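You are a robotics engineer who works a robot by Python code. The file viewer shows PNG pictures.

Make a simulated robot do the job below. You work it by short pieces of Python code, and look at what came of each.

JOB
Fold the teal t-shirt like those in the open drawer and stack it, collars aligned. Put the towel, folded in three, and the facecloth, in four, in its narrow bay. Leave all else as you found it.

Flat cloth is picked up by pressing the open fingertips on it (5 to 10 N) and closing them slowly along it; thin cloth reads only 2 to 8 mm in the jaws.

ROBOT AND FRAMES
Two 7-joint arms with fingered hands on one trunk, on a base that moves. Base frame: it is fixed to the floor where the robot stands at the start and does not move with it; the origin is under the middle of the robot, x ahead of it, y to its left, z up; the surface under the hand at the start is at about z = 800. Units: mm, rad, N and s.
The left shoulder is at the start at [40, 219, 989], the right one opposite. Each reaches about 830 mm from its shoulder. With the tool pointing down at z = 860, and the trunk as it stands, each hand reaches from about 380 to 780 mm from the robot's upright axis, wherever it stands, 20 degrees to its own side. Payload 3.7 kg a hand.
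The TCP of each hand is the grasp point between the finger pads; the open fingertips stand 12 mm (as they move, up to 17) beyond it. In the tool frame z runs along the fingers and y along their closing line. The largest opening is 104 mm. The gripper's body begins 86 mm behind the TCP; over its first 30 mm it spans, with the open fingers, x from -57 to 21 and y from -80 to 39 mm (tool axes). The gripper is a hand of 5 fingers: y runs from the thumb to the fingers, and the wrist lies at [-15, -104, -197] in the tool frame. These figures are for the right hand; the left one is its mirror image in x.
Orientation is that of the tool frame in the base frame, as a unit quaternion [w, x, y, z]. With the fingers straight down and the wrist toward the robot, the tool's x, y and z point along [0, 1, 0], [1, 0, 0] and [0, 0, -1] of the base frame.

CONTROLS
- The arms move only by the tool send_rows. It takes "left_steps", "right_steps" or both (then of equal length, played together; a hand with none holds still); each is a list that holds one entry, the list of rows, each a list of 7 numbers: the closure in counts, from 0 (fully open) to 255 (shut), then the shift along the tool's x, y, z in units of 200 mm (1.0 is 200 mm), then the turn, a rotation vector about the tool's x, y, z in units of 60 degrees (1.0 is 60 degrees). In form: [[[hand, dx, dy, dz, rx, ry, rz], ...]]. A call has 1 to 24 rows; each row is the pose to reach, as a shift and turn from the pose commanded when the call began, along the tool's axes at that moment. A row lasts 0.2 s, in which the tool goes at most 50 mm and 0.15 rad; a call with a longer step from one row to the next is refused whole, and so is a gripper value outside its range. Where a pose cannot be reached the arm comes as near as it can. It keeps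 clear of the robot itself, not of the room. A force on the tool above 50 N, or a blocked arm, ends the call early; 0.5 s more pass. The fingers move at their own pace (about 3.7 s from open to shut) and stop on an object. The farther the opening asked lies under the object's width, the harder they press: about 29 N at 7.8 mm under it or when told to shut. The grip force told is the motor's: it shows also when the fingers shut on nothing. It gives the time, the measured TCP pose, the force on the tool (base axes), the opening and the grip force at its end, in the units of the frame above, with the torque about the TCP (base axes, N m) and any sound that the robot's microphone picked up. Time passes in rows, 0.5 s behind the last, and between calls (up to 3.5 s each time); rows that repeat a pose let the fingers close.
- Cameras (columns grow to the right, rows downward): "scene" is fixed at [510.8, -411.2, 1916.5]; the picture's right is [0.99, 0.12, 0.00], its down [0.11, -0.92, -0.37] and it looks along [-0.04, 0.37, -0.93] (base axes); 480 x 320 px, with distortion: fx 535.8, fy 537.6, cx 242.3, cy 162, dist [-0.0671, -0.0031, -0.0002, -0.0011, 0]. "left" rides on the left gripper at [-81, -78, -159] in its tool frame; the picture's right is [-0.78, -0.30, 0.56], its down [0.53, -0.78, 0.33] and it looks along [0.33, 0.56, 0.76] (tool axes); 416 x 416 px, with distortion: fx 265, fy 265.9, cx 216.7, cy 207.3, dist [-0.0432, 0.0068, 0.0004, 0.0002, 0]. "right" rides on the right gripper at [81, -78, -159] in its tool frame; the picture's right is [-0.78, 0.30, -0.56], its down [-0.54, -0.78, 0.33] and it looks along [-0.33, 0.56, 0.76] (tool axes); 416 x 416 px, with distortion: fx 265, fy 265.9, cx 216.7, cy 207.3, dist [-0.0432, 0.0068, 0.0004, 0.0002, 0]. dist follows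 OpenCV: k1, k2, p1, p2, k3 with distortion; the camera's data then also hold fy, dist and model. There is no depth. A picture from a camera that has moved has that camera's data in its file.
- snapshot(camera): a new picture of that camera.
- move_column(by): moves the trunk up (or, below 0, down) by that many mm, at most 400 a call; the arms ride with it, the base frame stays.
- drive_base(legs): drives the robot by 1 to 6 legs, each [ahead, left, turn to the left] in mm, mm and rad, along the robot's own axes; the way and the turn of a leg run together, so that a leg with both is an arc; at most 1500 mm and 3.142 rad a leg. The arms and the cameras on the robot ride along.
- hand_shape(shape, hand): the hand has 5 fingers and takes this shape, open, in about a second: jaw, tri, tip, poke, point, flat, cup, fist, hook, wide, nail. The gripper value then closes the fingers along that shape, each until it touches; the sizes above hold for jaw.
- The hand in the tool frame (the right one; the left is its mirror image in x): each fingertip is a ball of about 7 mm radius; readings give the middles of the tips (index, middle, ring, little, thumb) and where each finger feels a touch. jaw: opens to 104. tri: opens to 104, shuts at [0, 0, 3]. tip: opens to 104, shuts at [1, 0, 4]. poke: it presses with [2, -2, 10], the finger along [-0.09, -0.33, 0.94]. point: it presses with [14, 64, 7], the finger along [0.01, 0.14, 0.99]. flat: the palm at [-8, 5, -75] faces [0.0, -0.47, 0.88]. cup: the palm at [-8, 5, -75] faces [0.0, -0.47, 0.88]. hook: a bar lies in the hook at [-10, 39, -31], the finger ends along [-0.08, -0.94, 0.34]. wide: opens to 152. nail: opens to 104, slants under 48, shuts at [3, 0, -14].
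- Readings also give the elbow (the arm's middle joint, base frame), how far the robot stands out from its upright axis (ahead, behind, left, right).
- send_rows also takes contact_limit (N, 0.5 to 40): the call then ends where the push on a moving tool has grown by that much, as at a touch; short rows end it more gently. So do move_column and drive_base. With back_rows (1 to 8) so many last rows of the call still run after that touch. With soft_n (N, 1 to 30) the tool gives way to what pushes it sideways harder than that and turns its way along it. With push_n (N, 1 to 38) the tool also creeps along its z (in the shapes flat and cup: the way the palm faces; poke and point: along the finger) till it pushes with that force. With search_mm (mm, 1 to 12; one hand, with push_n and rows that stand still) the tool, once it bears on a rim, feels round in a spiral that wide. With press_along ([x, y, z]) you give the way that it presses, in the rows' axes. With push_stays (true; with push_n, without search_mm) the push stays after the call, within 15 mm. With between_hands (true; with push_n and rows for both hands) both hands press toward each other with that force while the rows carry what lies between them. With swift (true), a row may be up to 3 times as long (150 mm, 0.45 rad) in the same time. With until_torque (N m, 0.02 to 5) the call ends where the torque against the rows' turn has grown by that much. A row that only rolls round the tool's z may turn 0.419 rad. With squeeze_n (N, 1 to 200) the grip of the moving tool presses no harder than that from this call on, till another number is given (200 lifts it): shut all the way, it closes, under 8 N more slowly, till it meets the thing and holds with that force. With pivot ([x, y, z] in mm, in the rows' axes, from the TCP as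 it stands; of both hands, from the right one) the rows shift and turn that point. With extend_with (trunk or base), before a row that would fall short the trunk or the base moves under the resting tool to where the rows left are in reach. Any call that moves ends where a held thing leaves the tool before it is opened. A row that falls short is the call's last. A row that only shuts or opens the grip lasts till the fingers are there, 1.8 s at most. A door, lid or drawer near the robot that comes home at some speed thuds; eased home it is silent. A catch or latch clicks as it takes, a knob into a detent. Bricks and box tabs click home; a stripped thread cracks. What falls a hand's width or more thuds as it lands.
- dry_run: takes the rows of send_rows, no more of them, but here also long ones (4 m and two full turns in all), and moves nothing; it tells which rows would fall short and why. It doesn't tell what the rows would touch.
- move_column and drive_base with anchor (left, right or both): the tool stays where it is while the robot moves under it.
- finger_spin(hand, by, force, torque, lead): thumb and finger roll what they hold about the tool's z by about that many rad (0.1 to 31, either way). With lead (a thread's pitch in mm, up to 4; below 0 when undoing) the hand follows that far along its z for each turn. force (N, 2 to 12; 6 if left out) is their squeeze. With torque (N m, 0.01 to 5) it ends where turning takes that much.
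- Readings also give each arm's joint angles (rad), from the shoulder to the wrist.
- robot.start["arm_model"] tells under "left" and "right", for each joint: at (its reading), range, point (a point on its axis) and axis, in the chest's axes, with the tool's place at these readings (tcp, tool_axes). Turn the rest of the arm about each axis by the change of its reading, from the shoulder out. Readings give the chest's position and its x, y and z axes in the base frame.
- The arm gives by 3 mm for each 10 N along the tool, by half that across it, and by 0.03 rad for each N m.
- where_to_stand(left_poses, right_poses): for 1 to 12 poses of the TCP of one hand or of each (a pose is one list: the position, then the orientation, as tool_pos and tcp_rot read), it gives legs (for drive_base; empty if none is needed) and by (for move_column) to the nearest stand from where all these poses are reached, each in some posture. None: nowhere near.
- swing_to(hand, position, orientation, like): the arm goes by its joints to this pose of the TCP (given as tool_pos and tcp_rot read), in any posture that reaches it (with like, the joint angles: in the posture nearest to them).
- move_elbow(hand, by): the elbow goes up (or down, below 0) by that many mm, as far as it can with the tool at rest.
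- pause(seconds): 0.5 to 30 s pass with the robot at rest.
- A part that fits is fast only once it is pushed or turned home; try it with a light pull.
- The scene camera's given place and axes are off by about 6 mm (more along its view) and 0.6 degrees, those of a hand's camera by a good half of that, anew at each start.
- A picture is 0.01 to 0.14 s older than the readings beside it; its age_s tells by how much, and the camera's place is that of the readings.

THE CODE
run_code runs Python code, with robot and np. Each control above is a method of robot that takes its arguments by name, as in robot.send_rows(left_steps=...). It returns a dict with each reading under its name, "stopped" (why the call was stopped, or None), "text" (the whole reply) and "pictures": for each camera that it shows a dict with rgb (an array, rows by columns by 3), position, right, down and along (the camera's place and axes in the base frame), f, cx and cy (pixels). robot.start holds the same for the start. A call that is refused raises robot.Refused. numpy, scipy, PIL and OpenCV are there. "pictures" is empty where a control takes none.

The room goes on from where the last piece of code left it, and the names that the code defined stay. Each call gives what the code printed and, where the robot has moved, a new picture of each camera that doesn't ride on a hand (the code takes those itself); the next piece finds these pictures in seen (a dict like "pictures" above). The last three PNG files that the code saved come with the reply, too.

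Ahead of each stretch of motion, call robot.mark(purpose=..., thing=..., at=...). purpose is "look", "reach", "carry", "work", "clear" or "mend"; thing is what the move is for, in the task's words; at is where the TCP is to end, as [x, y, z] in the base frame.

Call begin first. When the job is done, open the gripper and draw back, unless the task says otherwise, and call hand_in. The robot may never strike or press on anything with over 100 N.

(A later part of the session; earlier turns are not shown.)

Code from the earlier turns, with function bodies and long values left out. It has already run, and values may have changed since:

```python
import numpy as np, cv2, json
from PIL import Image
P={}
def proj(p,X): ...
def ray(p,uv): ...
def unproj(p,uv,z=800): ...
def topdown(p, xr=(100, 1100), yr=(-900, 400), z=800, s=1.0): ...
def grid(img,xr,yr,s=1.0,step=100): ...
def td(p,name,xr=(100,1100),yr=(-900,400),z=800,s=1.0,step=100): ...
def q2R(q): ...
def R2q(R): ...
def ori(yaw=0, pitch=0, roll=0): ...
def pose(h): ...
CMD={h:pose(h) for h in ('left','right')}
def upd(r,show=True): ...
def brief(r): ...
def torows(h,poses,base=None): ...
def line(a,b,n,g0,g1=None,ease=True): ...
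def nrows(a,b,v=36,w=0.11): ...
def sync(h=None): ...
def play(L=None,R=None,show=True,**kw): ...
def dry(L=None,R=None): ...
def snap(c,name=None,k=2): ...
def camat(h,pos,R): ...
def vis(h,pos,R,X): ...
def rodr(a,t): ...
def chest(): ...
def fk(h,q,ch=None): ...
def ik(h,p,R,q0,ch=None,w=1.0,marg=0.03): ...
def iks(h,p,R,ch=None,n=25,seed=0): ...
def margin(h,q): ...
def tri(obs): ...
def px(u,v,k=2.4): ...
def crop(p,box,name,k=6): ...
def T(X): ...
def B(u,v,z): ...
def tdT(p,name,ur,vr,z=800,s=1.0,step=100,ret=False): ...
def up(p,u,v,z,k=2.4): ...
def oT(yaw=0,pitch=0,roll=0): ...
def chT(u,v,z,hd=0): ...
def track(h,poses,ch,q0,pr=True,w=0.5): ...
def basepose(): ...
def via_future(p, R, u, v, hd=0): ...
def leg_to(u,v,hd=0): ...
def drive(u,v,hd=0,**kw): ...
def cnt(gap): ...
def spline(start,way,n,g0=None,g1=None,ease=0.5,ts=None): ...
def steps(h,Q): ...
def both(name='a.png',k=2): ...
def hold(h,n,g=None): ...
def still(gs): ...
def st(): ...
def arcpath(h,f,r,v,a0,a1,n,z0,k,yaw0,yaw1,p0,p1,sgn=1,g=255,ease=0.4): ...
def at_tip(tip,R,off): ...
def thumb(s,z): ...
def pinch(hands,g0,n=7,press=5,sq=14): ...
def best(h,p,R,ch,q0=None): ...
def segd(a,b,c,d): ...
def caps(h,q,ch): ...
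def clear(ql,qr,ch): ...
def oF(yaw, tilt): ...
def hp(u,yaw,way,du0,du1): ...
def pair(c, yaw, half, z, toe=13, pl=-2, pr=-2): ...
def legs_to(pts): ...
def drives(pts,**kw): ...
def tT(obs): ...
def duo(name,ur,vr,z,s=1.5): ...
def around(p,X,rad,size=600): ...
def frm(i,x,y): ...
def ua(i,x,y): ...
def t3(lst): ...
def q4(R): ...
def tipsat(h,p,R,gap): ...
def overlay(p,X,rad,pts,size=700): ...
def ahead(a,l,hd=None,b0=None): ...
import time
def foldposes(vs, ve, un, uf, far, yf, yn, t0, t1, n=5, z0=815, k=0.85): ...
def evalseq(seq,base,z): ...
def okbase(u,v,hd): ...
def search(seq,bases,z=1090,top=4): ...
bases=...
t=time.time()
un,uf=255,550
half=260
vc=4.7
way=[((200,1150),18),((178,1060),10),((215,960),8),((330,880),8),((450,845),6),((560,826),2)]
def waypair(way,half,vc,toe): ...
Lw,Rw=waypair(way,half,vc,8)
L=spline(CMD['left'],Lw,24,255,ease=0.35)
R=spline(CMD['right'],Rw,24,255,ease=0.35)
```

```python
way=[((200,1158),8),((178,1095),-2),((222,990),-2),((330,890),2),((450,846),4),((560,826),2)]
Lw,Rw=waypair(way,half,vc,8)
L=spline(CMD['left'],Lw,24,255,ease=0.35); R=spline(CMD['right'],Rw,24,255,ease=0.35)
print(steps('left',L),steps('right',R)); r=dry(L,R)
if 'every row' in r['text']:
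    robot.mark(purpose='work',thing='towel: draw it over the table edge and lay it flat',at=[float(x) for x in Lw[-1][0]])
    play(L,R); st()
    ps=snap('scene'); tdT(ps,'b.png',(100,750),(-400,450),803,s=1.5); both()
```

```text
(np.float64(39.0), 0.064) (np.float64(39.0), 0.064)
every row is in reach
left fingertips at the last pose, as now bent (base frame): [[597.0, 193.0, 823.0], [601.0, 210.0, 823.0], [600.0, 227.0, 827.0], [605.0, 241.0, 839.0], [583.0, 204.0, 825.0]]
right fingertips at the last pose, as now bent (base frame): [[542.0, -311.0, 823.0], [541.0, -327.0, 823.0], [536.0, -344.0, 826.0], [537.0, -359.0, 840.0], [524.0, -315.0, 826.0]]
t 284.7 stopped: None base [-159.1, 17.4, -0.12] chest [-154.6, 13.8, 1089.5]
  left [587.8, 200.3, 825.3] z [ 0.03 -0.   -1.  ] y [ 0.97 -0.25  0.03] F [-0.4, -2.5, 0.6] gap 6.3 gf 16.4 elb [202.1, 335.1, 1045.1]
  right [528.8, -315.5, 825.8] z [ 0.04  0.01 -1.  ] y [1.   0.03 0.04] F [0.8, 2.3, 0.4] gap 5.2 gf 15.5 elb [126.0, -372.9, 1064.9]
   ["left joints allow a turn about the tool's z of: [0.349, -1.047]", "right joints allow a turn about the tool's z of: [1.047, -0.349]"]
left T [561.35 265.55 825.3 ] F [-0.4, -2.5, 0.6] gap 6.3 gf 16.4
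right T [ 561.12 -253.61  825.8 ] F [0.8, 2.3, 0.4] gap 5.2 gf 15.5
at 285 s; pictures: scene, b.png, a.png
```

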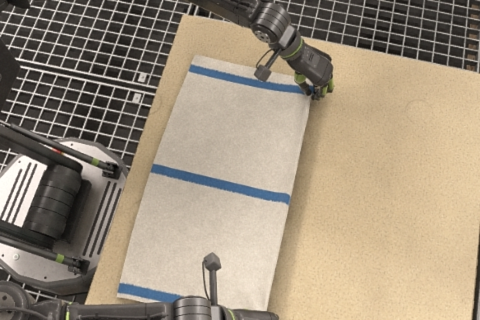

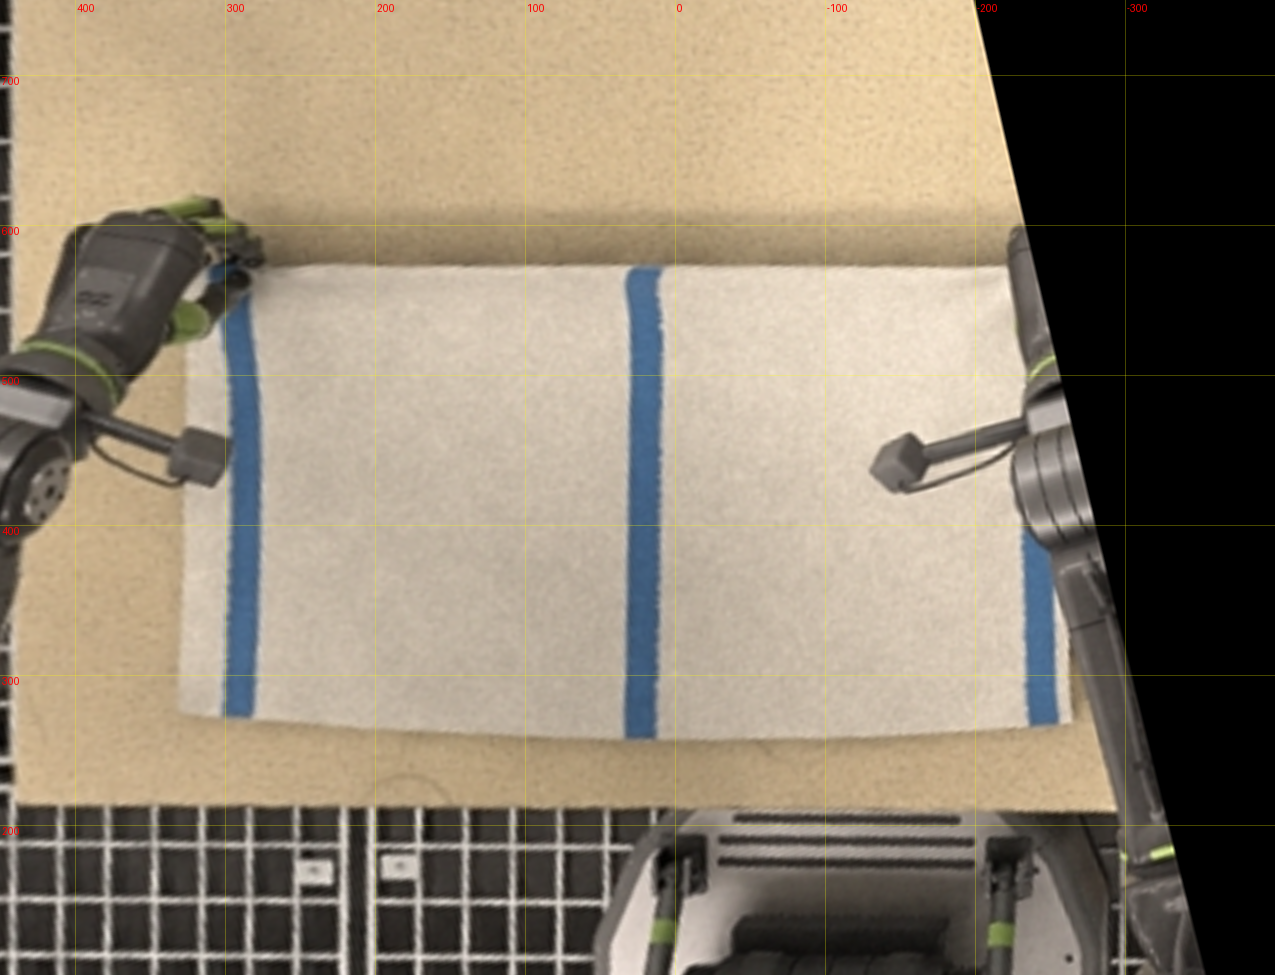

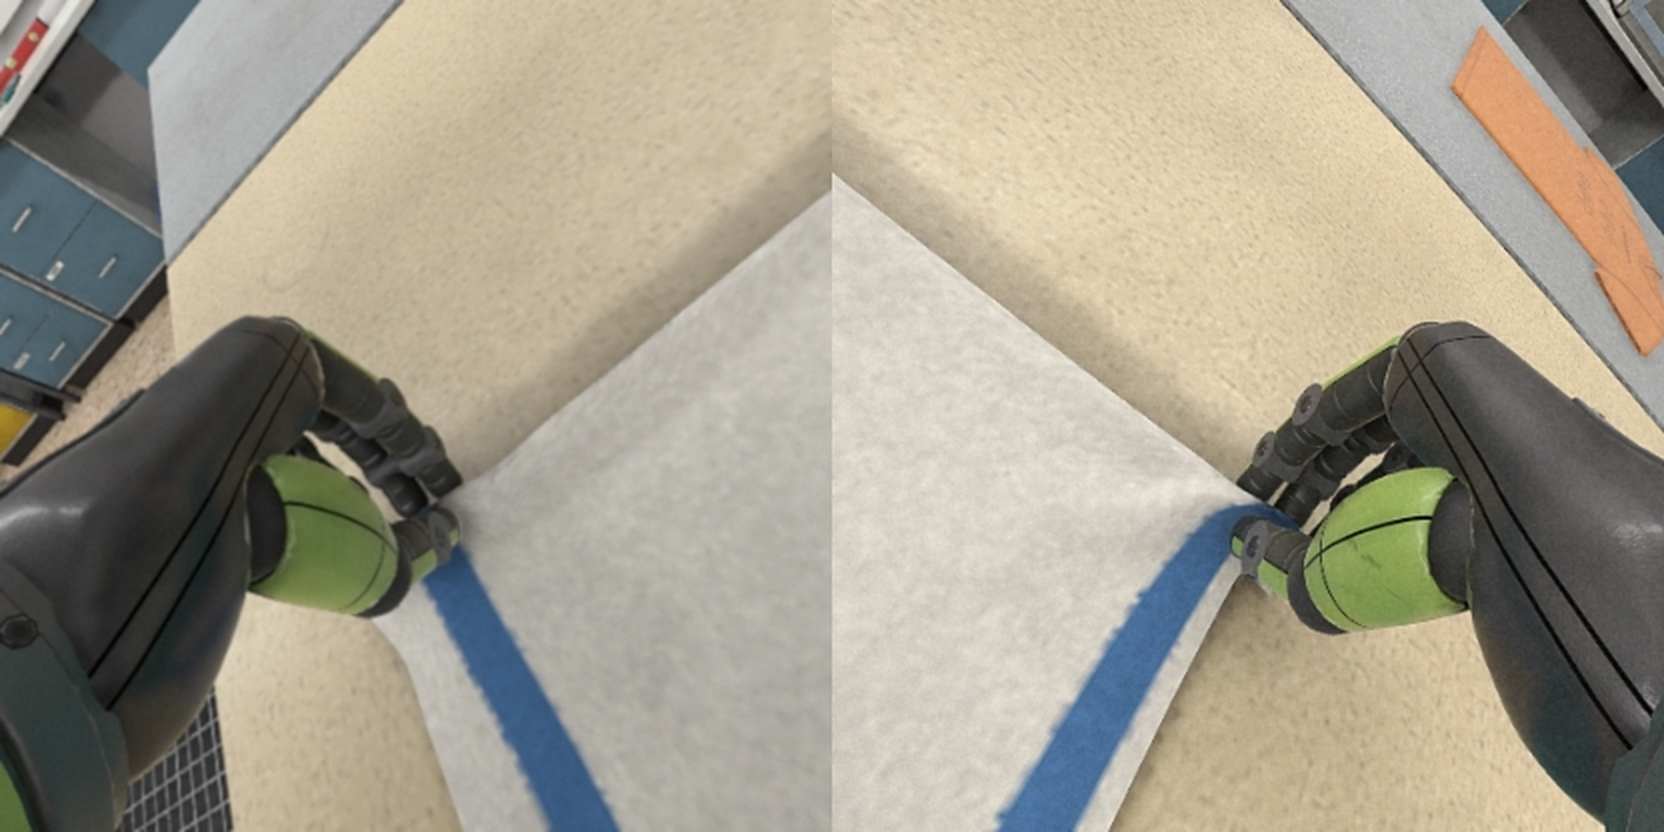

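```python
un,uf=292,566
t=time.time()
for yf,yn,t1 in [(-70,-50,30),(-60,-40,30)]:
    seq=foldposes(295,-13,un,uf,'left',yf,yn,0,t1)
    for b_ in [(-140,240,-28),(-120,240,-28),(-120,280,-30),(-120,260,-22),(-110,210,-20),(-130,290,-36),(-140,300,-25),(-100,200,-26)]:
        print(yf,yn,b_,evalseq(seq[:1],b_,1090)[:3],evalseq(seq[2:3],b_,1090)[:3],evalseq(seq[4:],b_,1090)[:3], round(np.hypot(b_[0]-260,b_[1]-388)))
print(time.time()-t)
```

```text
-70 -50 (-140, 240, -28) (58.5, 96, 72) (0.0, 57, 146) (61.8, 65, 149) 427
-70 -50 (-120, 240, -28) (54.8, 97, 56) (0.0, 82, 128) (51.2, 75, 147) 408
-70 -50 (-120, 280, -30) (36.0, 98, 61) (0.0, 83, 145) (63.7, 66, 146) 395
-70 -50 (-120, 260, -22) (21.7, 65, 79) (0.0, 40, 142) (76.0, 56, 136) 401
-70 -50 (-110, 210, -20) (46.2, 79, 67) (0.0, 65, 117) (54.2, 70, 138) 411
-70 -50 (-130, 290, -36) (52.0, 111, 55) (0.0, 92, 150) (57.4, 71, 157) 402
-70 -50 (-140, 300, -25) (10.3, 53, 97) (14.5, 33, 162) (96.7, 48, 139) 410
-70 -50 (-100, 200, -26) (71.2, 95, 39) (0.0, 95, 95) (29.0, 71, 147) 406
-60 -40 (-140, 240, -28) (46.8, 95, 68) (0.0, 78, 142) (55.0, 74, 147) 427
-60 -40 (-120, 240, -28) (43.2, 101, 52) (0.0, 97, 125) (44.6, 77, 145) 408
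-60 -40 (-120, 280, -30) (24.3, 102, 57) (0.0, 99, 142) (57.6, 85, 145) 395
-60 -40 (-120, 260, -22) (10.2, 67, 73) (0.0, 71, 137) (69.6, 77, 134) 401
-60 -40 (-110, 210, -20) (35.1, 82, 60) (0.0, 83, 111) (47.3, 71, 135) 411
-60 -40 (-130, 290, -36) (40.0, 114, 52) (0.0, 107, 150) (51.3, 86, 154) 402
-60 -40 (-140, 300, -25) (0.0, 56, 91) (5.8, 33, 157) (90.7, 64, 137) 410
-60 -40 (-100, 200, -26) (59.9, 98, 34) (0.0, 108, 91) (22.0, 73, 145) 406
3.6207168102264404
at 285 s; pictures: none, as the robot has not moved
```

```python
for yf,yn,t1 in [(-65,-42,28)]:
    seq=foldposes(295,-13,un,uf,'left',yf,yn,0,t1)
    for z in (1090,1030):
        for b_ in [(-135,300,-22),(-135,310,-26),(-130,280,-20),(-135,320,-30)]:
            print('start',z,b_,evalseq(seq[:2],b_,z)[:3],round(np.hypot(b_[0]-260,b_[1]-388)))
        for b_ in [(-135,160,-22),(-135,120,-26),(-135,150,-30),(-90,140,-30),(-80,110,-30),(-90,150,-40)]:
            print('end',z,b_,evalseq(seq[2:],b_,z)[:3])
```

```text
start 1090 (-135, 300, -22) (0.0, 48, 95) 405
start 1090 (-135, 310, -26) (0.0, 61, 90) 403
start 1090 (-130, 280, -20) (0.0, 42, 91) 405
start 1090 (-135, 320, -30) (5.0, 79, 84) 401
end 1090 (-135, 160, -22) (36.0, 32, 113)
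end 1090 (-135, 120, -26) (11.2, 48, 92)
end 1090 (-135, 150, -30) (11.3, 56, 92)
end 1090 (-90, 140, -30) (0.0, 99, 46)
end 1090 (-80, 110, -30) (0.0, 87, 31)
end 1090 (-90, 150, -40) (7.4, 98, 34)
start 1030 (-135, 300, -22) (0.0, 51, 95) 405
start 1030 (-135, 310, -26) (0.0, 64, 90) 403
start 1030 (-130, 280, -20) (0.0, 46, 91) 405
start 1030 (-135, 320, -30) (6.3, 83, 83) 401
end 1030 (-135, 160, -22) (34.2, 31, 113)
end 1030 (-135, 120, -26) (9.5, 41, 92)
end 1030 (-135, 150, -30) (9.7, 49, 92)
end 1030 (-90, 140, -30) (0.0, 110, 46)
end 1030 (-80, 110, -30) (0.0, 101, 31)
end 1030 (-90, 150, -40) (2.4, 108, 36)
at 285 s; pictures: none, as the robot has not moved
```

```python
yf,yn=-62,-40; st1=(-142,300,-23)
seq=foldposes(295,-13,un,uf,'left',yf,yn,0,28); print(evalseq(seq[:3],st1,1090)[:3],evalseq(seq[2:],(-95,140,-30),1090)[:3])
a,b_=pair((551,6),0,258,817,8,-2,-2)
g=cnt(36)
L1=line(CMD['left'],a,3,255); R1=line(CMD['right'],b_,3,255)
L1+= [(a[0],a[1],g)]; R1+=[(b_[0],b_[1],g)]
hovL=(B(uf,295,885),oT(yf,-2)); hovR=(B(un,295,885),oT(yn,-2))
preL=via_future(*hovL,*st1); preR=via_future(*hovR,*st1); print(T(preL[0]),T(preR[0]))
L2=spline(a,[(a[0]+[0,0,55],a[1]),preL],17,g,ts=[0,0.2,1]); R2=spline(b_,[(b_[0]+[0,0,55],b_[1]),(B(400,-20,895),oT(-5,-2)),preR],17,g,ts=[0,0.14,0.57,1],ease=0.2)
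print(steps('left',L1+L2),steps('right',R1+R2))
r=dry(L1+L2,R1+R2)
```

```text
(12.5, 34, 98) (0.0, 99, 50)
[495.39 267.02 885.  ] [242.48 161.62 885.  ]
(np.float64(15.9), 0.052) (np.float64(55.6), 0.035)
every row is in reach
left fingertips at the last pose, as now bent (base frame): [[525.0, 199.0, 882.0], [537.0, 211.0, 882.0], [546.0, 226.0, 886.0], [557.0, 235.0, 898.0], [519.0, 215.0, 885.0]]
right fingertips at the last pose, as now bent (base frame): [[273.0, 135.0, 880.0], [265.0, 119.0, 880.0], [254.0, 107.0, 884.0], [249.0, 91.0, 897.0], [255.0, 138.0, 883.0]]
at 285 s; pictures: scene
```

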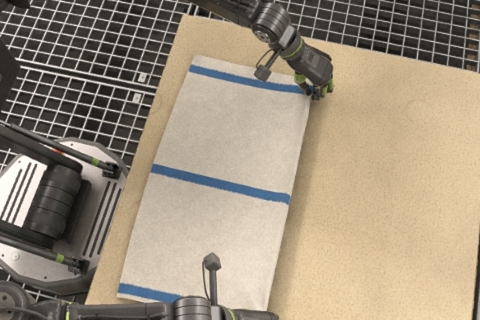

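```python
robot.mark(purpose='clear',thing='towel: let go of the far corners',at=[float(x) for x in a[0]+[0,0,55]])
r=play(L1+L2[:5],R1+R2[:4]+[R2[4]])
st(); ps=snap('scene'); tdT(ps,'b.png',(100,750),(-400,450),803,s=1.5); both()
```

```text
t 287.9 stopped: None base [-159.2, 17.4, -0.12] chest [-155.1, 14.2, 1089.8]
  left [576.6, 201.5, 875.2] z [-0.04  0.01 -1.  ] y [ 0.96 -0.28 -0.04] F [0.2, 0.0, 0.2] gap 37.0 gf 0.1 elb [204.9, 335.0, 1072.7]
  right [498.6, -270.9, 884.9] z [-0.03 -0.   -1.  ] y [ 1.   -0.05 -0.03] F [0.4, -0.5, 0.9] gap 37.2 gf 0.1 elb [122.0, -381.0, 1109.2]
   ["left joints allow a turn about the tool's z of: [0.349, -1.222]", "right joints allow a turn about the tool's z of: [1.222, -0.873]"]
left T [550.08 265.48 875.2 ] F [0.2, 0.0, 0.2] gap 37.0 gf 0.1
right T [ 526.06 -212.72  884.9 ] F [0.4, -0.5, 0.9] gap 37.2 gf 0.1
at 288 s; pictures: scene, b.png, a.png
```

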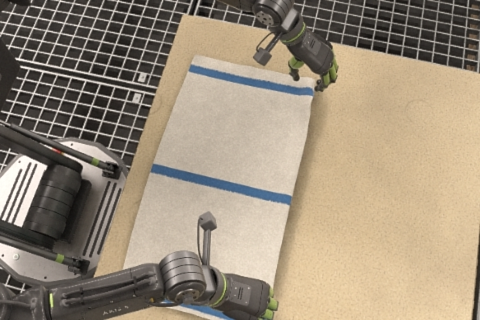

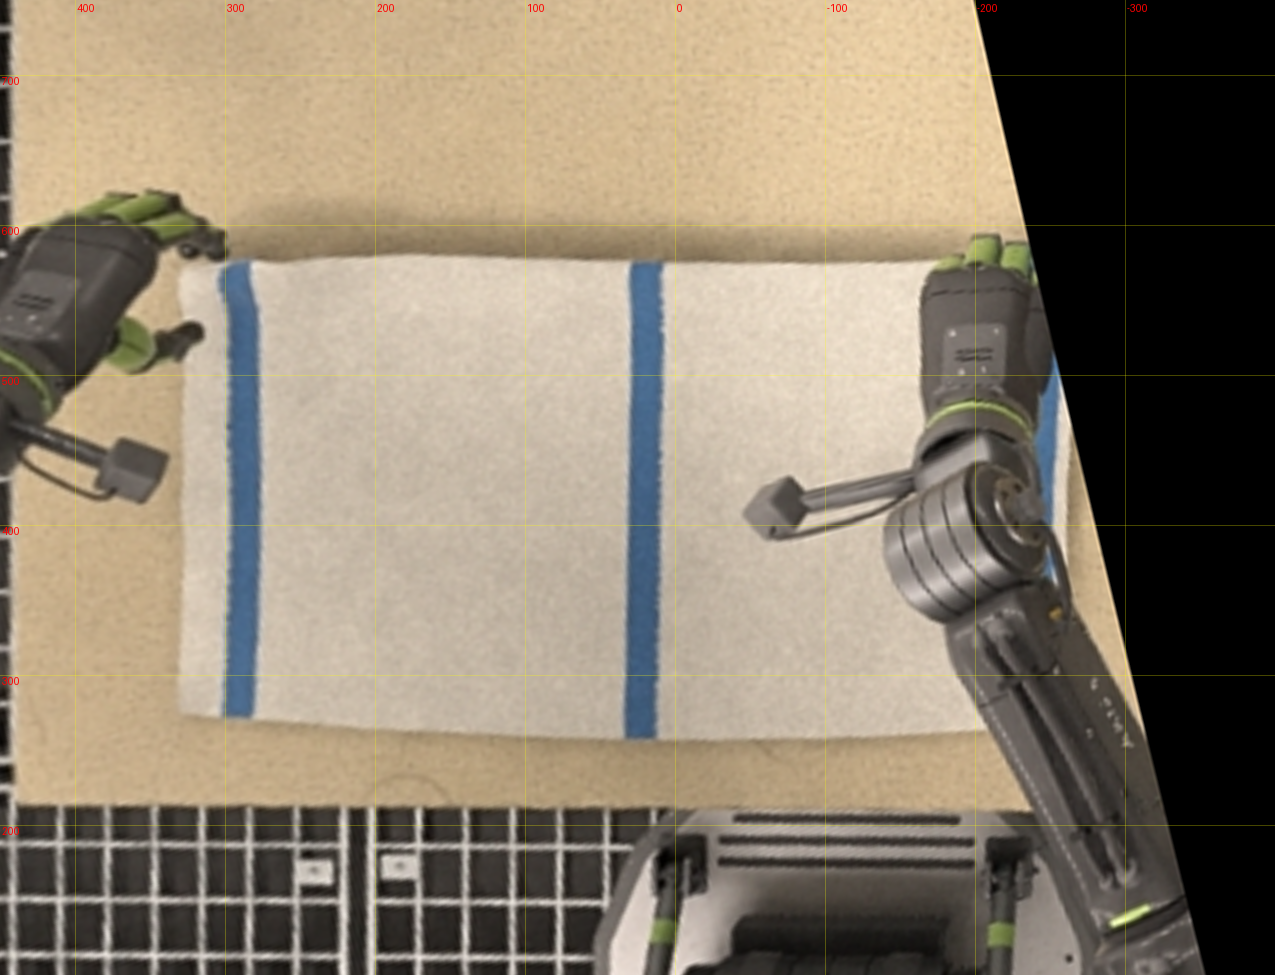

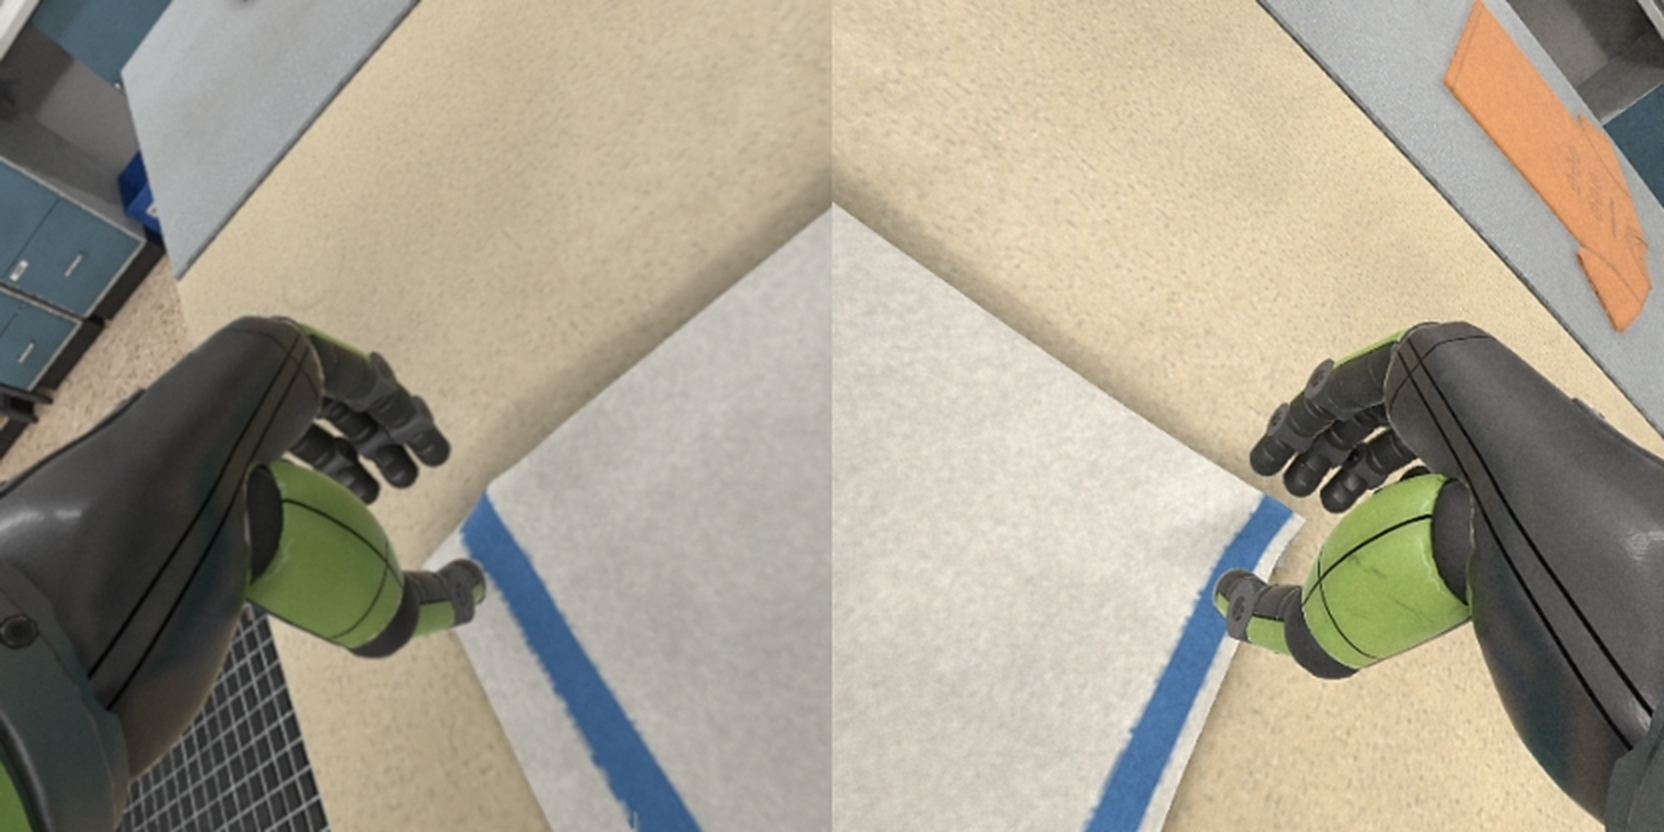

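```python
a1,_=around(P['right'],B(560,-265,808),50,600); a2,_=around(P['left'],B(560,300,808),50,600); a3,_=around(ps,B(560,300,808),70,600)
Image.fromarray(np.hstack([a2,a1,a3])).save('b.png')
duo('c.png',(400,650),(-330,370),805,s=1.2)
```

```text
at 288 s; pictures: b.png, c.png
```

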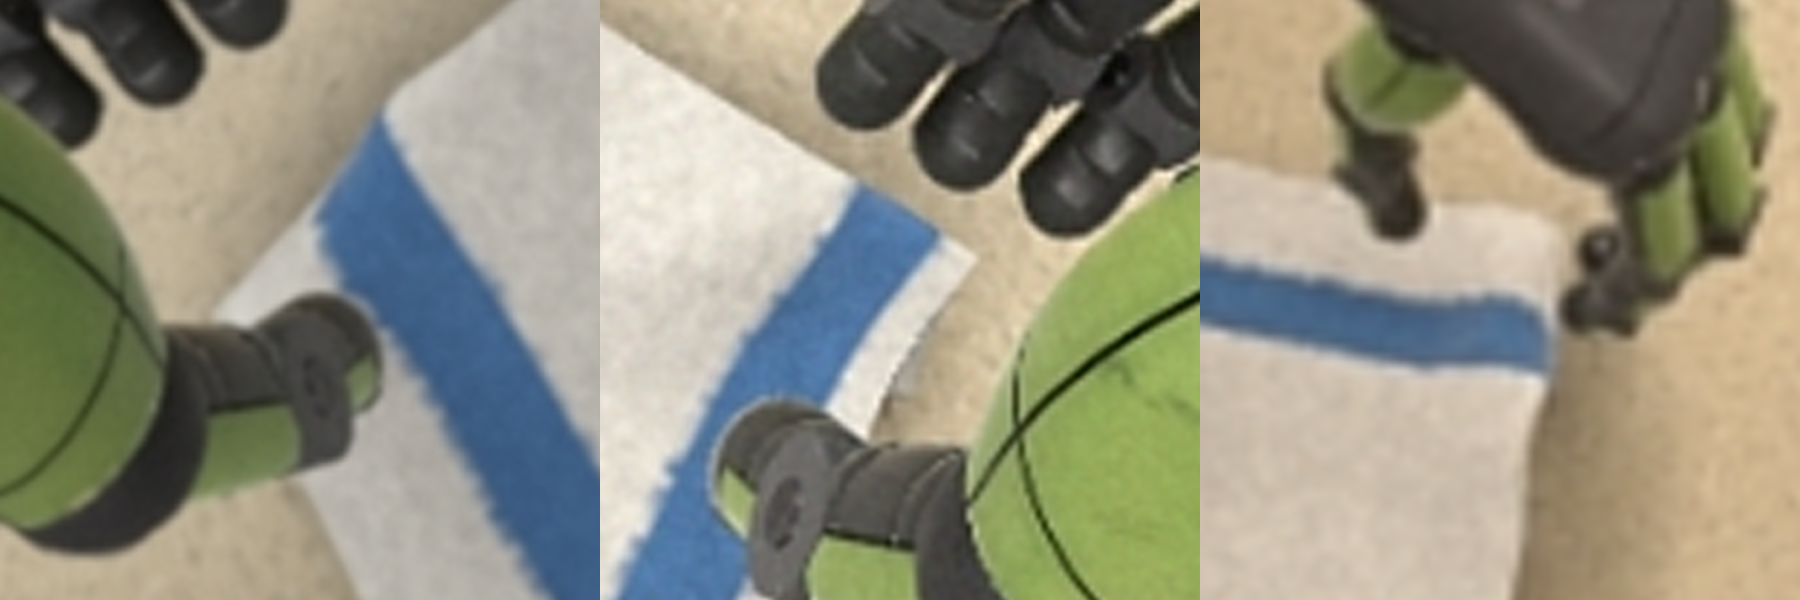

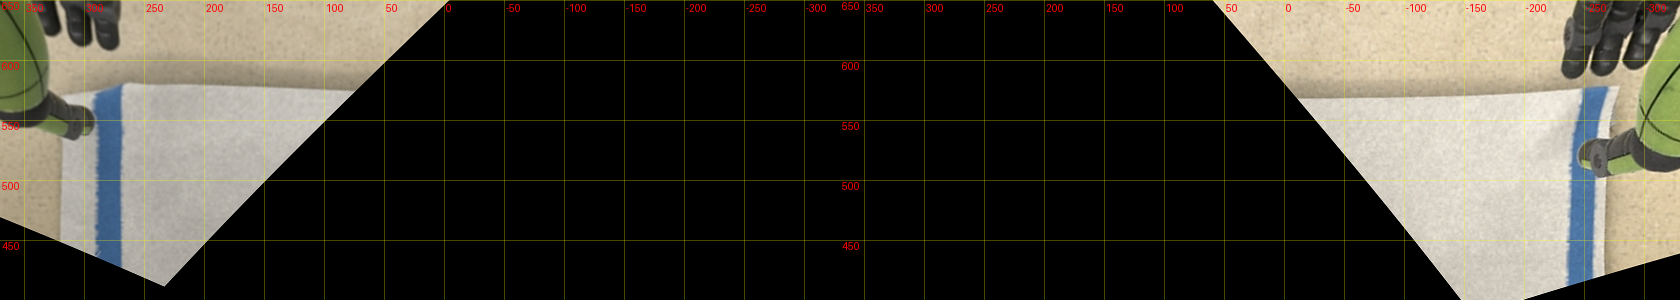

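```python
robot.mark(purpose='mend',thing='towel: draw it back to roll out the tucked far border',at=[float(x) for x in B(243,190,812)])
a,b_=pair((298,25),0,165,815,8,-2,-2)
L=spline(CMD['left'],[(a[0]+B(30,8,45),a[1]),a],11,g,ts=[0,0.72,1]); R=spline(CMD['right'],[(b_[0]+B(30,-8,45),b_[1]),b_],11,g,ts=[0,0.72,1])
a2,b2=pair((243,25),0,167,815,8,-2,-2)
print(steps('left',L),steps('right',R)); r=dry(L+line(a,a2,6,g),R+line(b_,b2,6,g))
if 'every row' in r['text']:
    r=play(L,R); st()
    if not r['stopped']:
        L=[(*CMD['left'],g)]*4+line(CMD['left'],a2,7,g); R=[(*CMD['right'],g)]*4+line(CMD['right'],b2,7,g)
        r=play(L,R,push_n=3.5); st()
    ps=snap('scene'); tdT(ps,'b.png',(100,750),(-400,450),803,s=1.5); both()
```

```text
(np.float64(38.3), 0.005) (np.float64(34.2), 0.013)
every row is in reach
left fingertips at the last pose, as now bent (base frame): [[286.0, 152.0, 809.0], [290.0, 169.0, 809.0], [295.0, 185.0, 813.0], [301.0, 199.0, 825.0], [238.0, 171.0, 811.0]]
right fingertips at the last pose, as now bent (base frame): [[250.0, -162.0, 811.0], [251.0, -179.0, 811.0], [252.0, -195.0, 815.0], [255.0, -210.0, 827.0], [199.0, -169.0, 814.0]]
t 291.3 stopped: None base [-159.2, 17.4, -0.12] chest [-157.4, 14.3, 1088.0]
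  left [317.2, 155.3, 814.7] z [-0.03  0.01 -1.  ] y [ 0.97 -0.26 -0.03] F [0.2, 0.1, 3.0] gap 36.1 gf 0.0 elb [114.1, 464.9, 1052.0]
  right [280.0, -172.9, 815.8] z [-0.04  0.   -1.  ] y [ 1.    0.03 -0.04] F [0.2, 0.1, 0.9] gap 37.2 gf 0.1 elb [63.0, -448.0, 1093.9]
   ["left joints allow a turn about the tool's z of: [3.665, -1.92]", "right joints allow a turn about the tool's z of: [1.92, -3.84]"]
left T [297.58 190.21 814.7 ] F [0.2, 0.1, 3.0] gap 36.1 gf 0.0
right T [ 297.77 -140.09  815.8 ] F [0.2, 0.1, 0.9] gap 37.2 gf 0.1
t 294.0 stopped: None base [-159.2, 17.4, -0.12] chest [-157.7, 14.6, 1088.0]
  left [263.3, 163.2, 815.1] z [-0.03  0.01 -1.  ] y [ 0.97 -0.25 -0.03] F [0.9, 0.1, 2.8] gap 36.3 gf 0.1 elb [93.1, 482.0, 1050.0]
  right [225.7, -168.2, 814.5] z [-0.03  0.   -1.  ] y [ 1.    0.03 -0.03] F [1.4, -0.3, 3.6] gap 37.4 gf 0.0 elb [48.0, -460.0, 1086.1]
   ["left joints allow a turn about the tool's z of: [4.014, -1.745]", "right joints allow a turn about the tool's z of: [1.571, -0.873]"]
left T [243.13 191.96 815.1 ] F [0.9, 0.1, 2.8] gap 36.3 gf 0.1
right T [ 243.29 -141.57  814.5 ] F [1.4, -0.3, 3.6] gap 37.4 gf 0.0
at 294 s; pictures: scene, b.png, a.png
```

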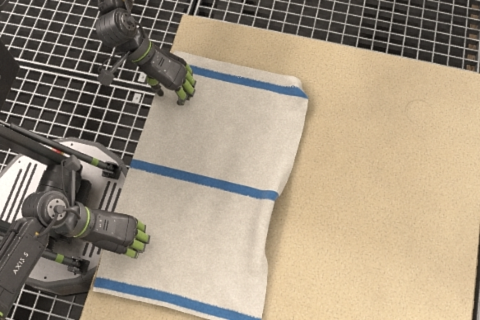

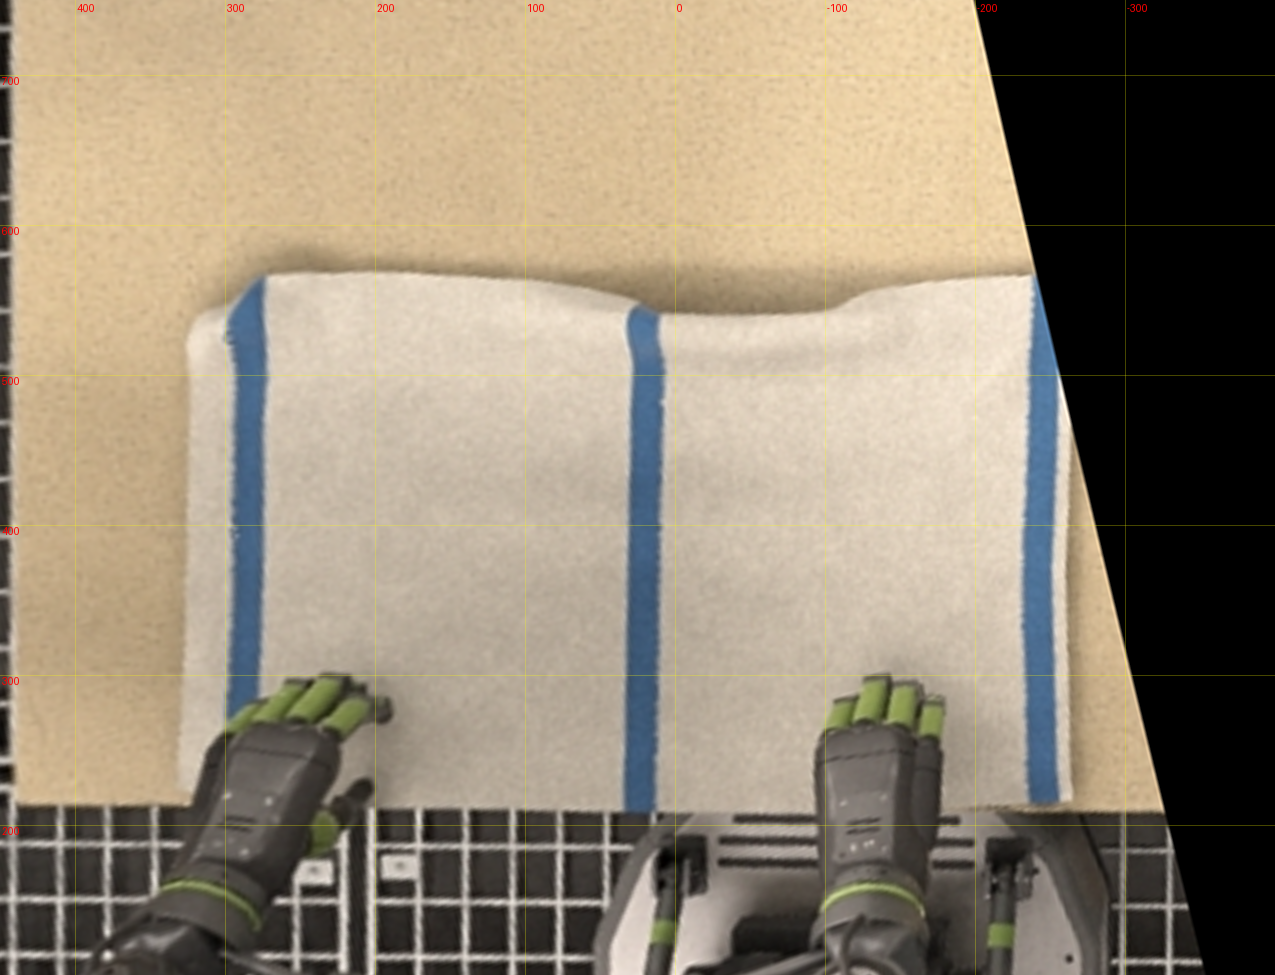

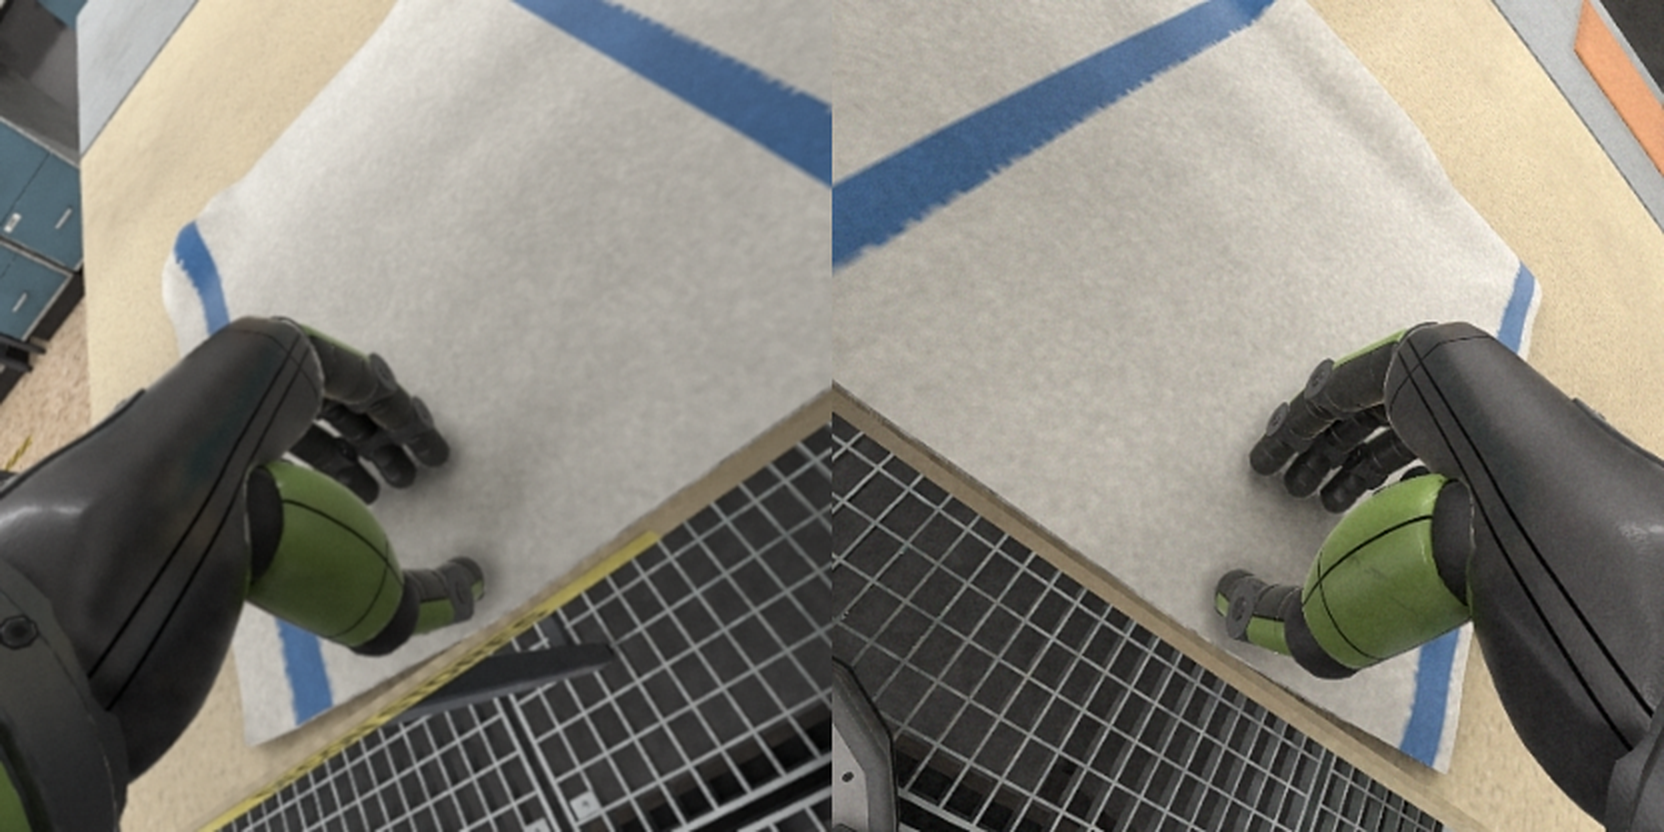

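```python
L=line(CMD['left'],(CMD['left'][0]+B(-22,1,0),CMD['left'][1]),4,g); R=line(CMD['right'],(CMD['right'][0]+B(-22,-1,0),CMD['right'][1]),4,g)
r=dry(L,R)
if 'every row' in r['text']:
    r=play(L,R,push_n=3.0); st()
    ps=snap('scene'); tdT(ps,'b.png',(100,750),(-400,450),803,s=1.5); both()
```

```text
every row is in reach
left fingertips at the last pose, as now bent (base frame): [[264.0, 155.0, 809.0], [269.0, 171.0, 809.0], [273.0, 188.0, 813.0], [279.0, 202.0, 825.0], [217.0, 173.0, 812.0]]
right fingertips at the last pose, as now bent (base frame): [[228.0, -160.0, 809.0], [228.0, -177.0, 810.0], [230.0, -193.0, 813.0], [233.0, -208.0, 825.0], [177.0, -168.0, 812.0]]
t 295.4 stopped: None base [-159.2, 17.4, -0.12] chest [-157.7, 14.5, 1088.0]
  left [241.2, 166.4, 815.1] z [-0.04  0.01 -1.  ] y [ 0.97 -0.25 -0.04] F [0.6, -0.9, 2.4] gap 36.1 gf 0.1 elb [82.9, 488.0, 1049.1]
  right [203.8, -167.2, 815.2] z [-0.03  0.   -1.  ] y [ 1.    0.03 -0.03] F [1.6, -0.2, 3.2] gap 36.1 gf 0.2 elb [43.1, -464.2, 1083.0]
   ["left joints allow a turn about the tool's z of: [4.189, -1.571]", "right joints allow a turn about the tool's z of: [1.571, -4.189]"]
left T [220.81 192.63 815.1 ] F [0.6, -0.9, 2.4] gap 36.1 gf 0.1
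right T [ 221.42 -143.05  815.2 ] F [1.6, -0.2, 3.2] gap 36.1 gf 0.2
at 295 s; pictures: scene, b.png, a.png
```

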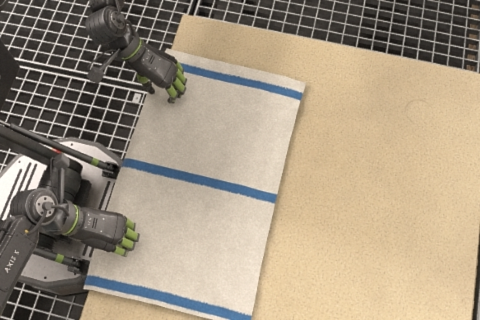

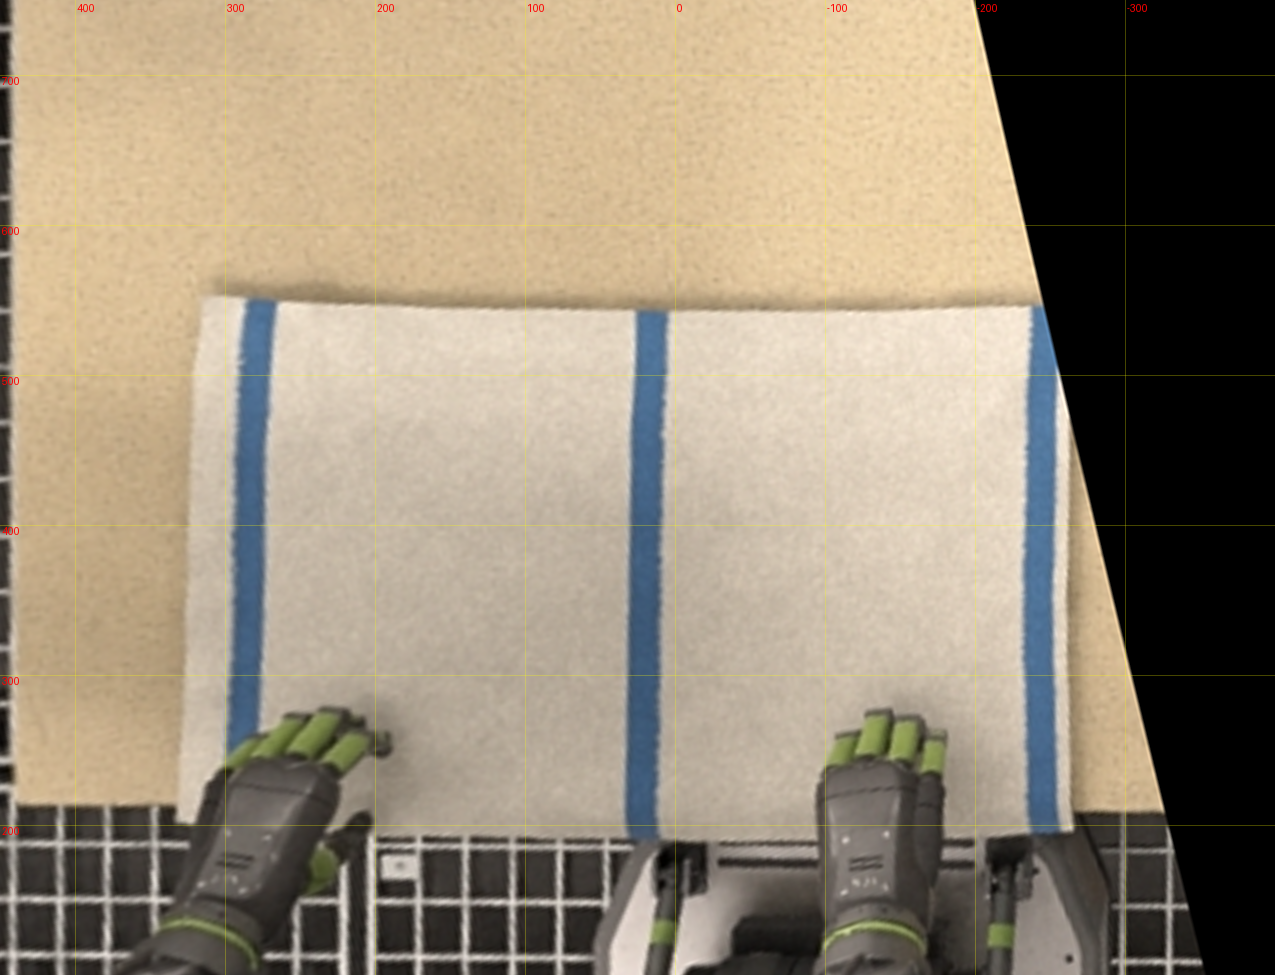

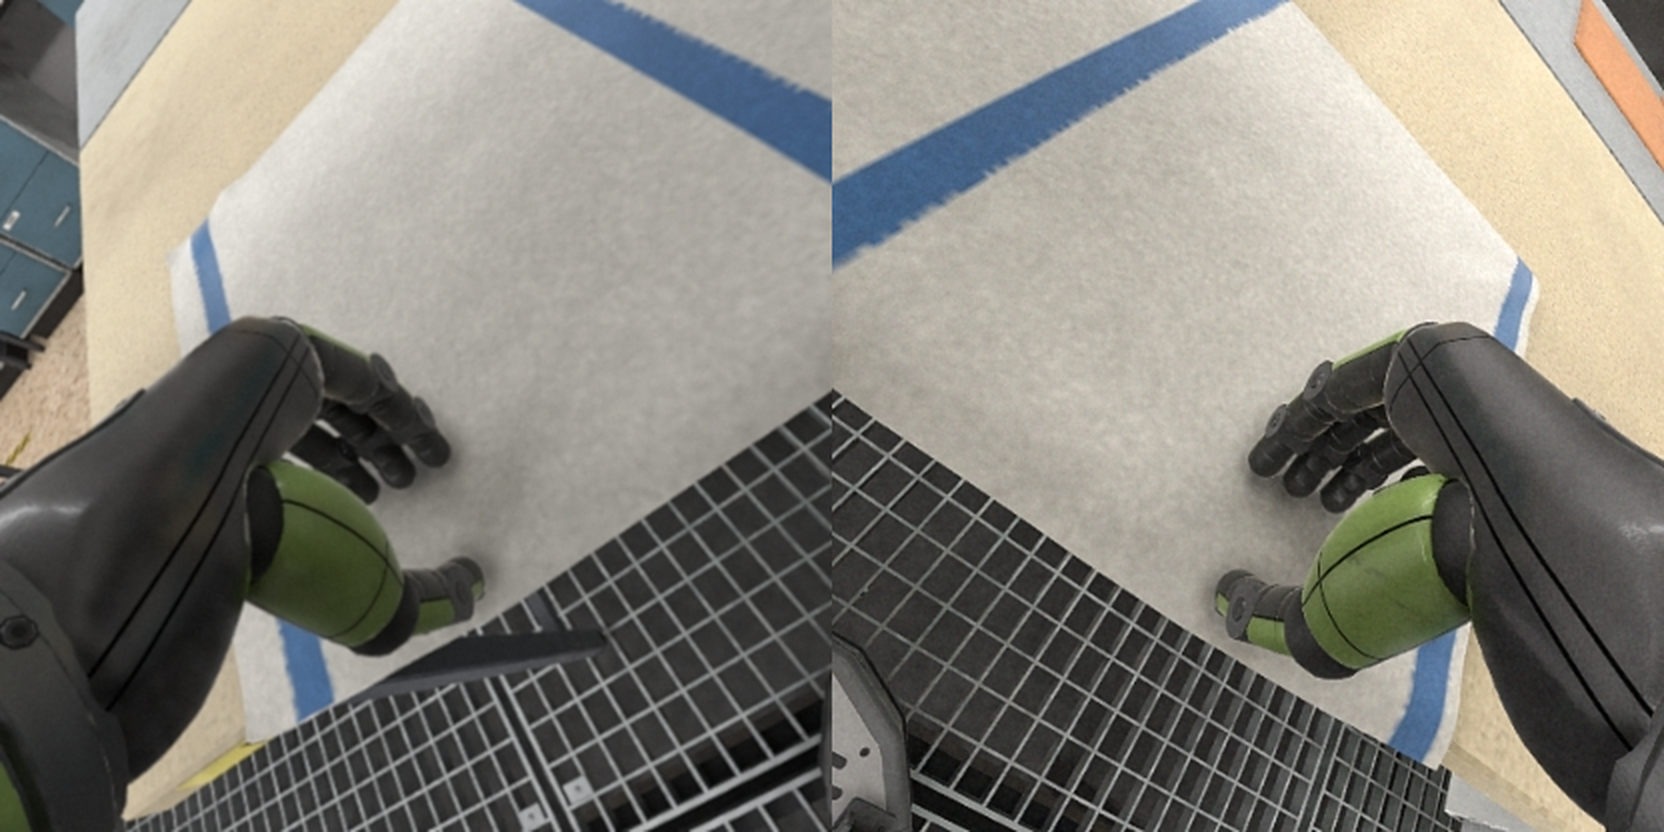

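```python
un,uf=234,508
for yf,yn,t1 in [(-70,-50,30),(-80,-60,30)]:
    seq=foldposes(288,-18,un,uf,'left',yf,yn,0,t1)
    for b_ in [(-150,280,-20),(-150,300,-25),(-160,260,-18),(-135,300,-22),(-170,310,-22),(-140,240,-20),(-140,200,-28),(-130,160,-30)]:
        print(yf,yn,b_,evalseq(seq[:1],b_,1090)[:3],evalseq(seq[2:3],b_,1090)[:3],evalseq(seq[4:],b_,1090)[:3], round(np.hypot(b_[0]-260,b_[1]-388)))
```

```text
-70 -50 (-150, 280, -20) (0.0, 66, 62) (0.0, 67, 126) (78.6, 58, 130) 424
-70 -50 (-150, 300, -25) (0.0, 81, 56) (0.0, 87, 134) (74.9, 61, 134) 419
-70 -50 (-160, 260, -18) (3.2, 50, 75) (0.1, 36, 128) (79.6, 56, 130) 439
-70 -50 (-135, 300, -22) (0.0, 85, 45) (0.0, 91, 120) (75.7, 62, 130) 405
-70 -50 (-170, 310, -22) (0.0, 61, 81) (11.1, 43, 152) (97.7, 51, 130) 437
-70 -50 (-140, 240, -20) (21.1, 76, 50) (0.0, 92, 103) (54.9, 72, 131) 427
-70 -50 (-140, 200, -28) (70.7, 93, 20) (0.0, 113, 78) (16.5, 76, 147) 442
-70 -50 (-130, 160, -30) (101.0, 90, -1) (0.0, 116, 46) (0.0, 105, 128) 452
-80 -60 (-150, 280, -20) (7.2, 60, 74) (5.0, 38, 134) (86.1, 45, 130) 424
-80 -60 (-150, 300, -25) (10.3, 76, 67) (0.0, 59, 141) (82.3, 47, 136) 419
-80 -60 (-160, 260, -18) (13.4, 48, 86) (10.0, 30, 137) (87.3, 42, 130) 439
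-80 -60 (-135, 300, -22) (0.8, 68, 58) (0.0, 66, 128) (82.8, 48, 130) 405
-80 -60 (-170, 310, -22) (0.0, 48, 93) (20.9, 43, 154) (105.0, 45, 131) 437
-80 -60 (-140, 240, -20) (31.0, 72, 61) (0.0, 75, 111) (62.9, 53, 133) 427
-80 -60 (-140, 200, -28) (81.2, 94, 28) (0.0, 102, 85) (25.0, 76, 149) 442
-80 -60 (-130, 160, -30) (111.5, 91, 7) (0.0, 109, 53) (0.0, 81, 129) 452
at 295 s; pictures: none, as the robot has not moved
```

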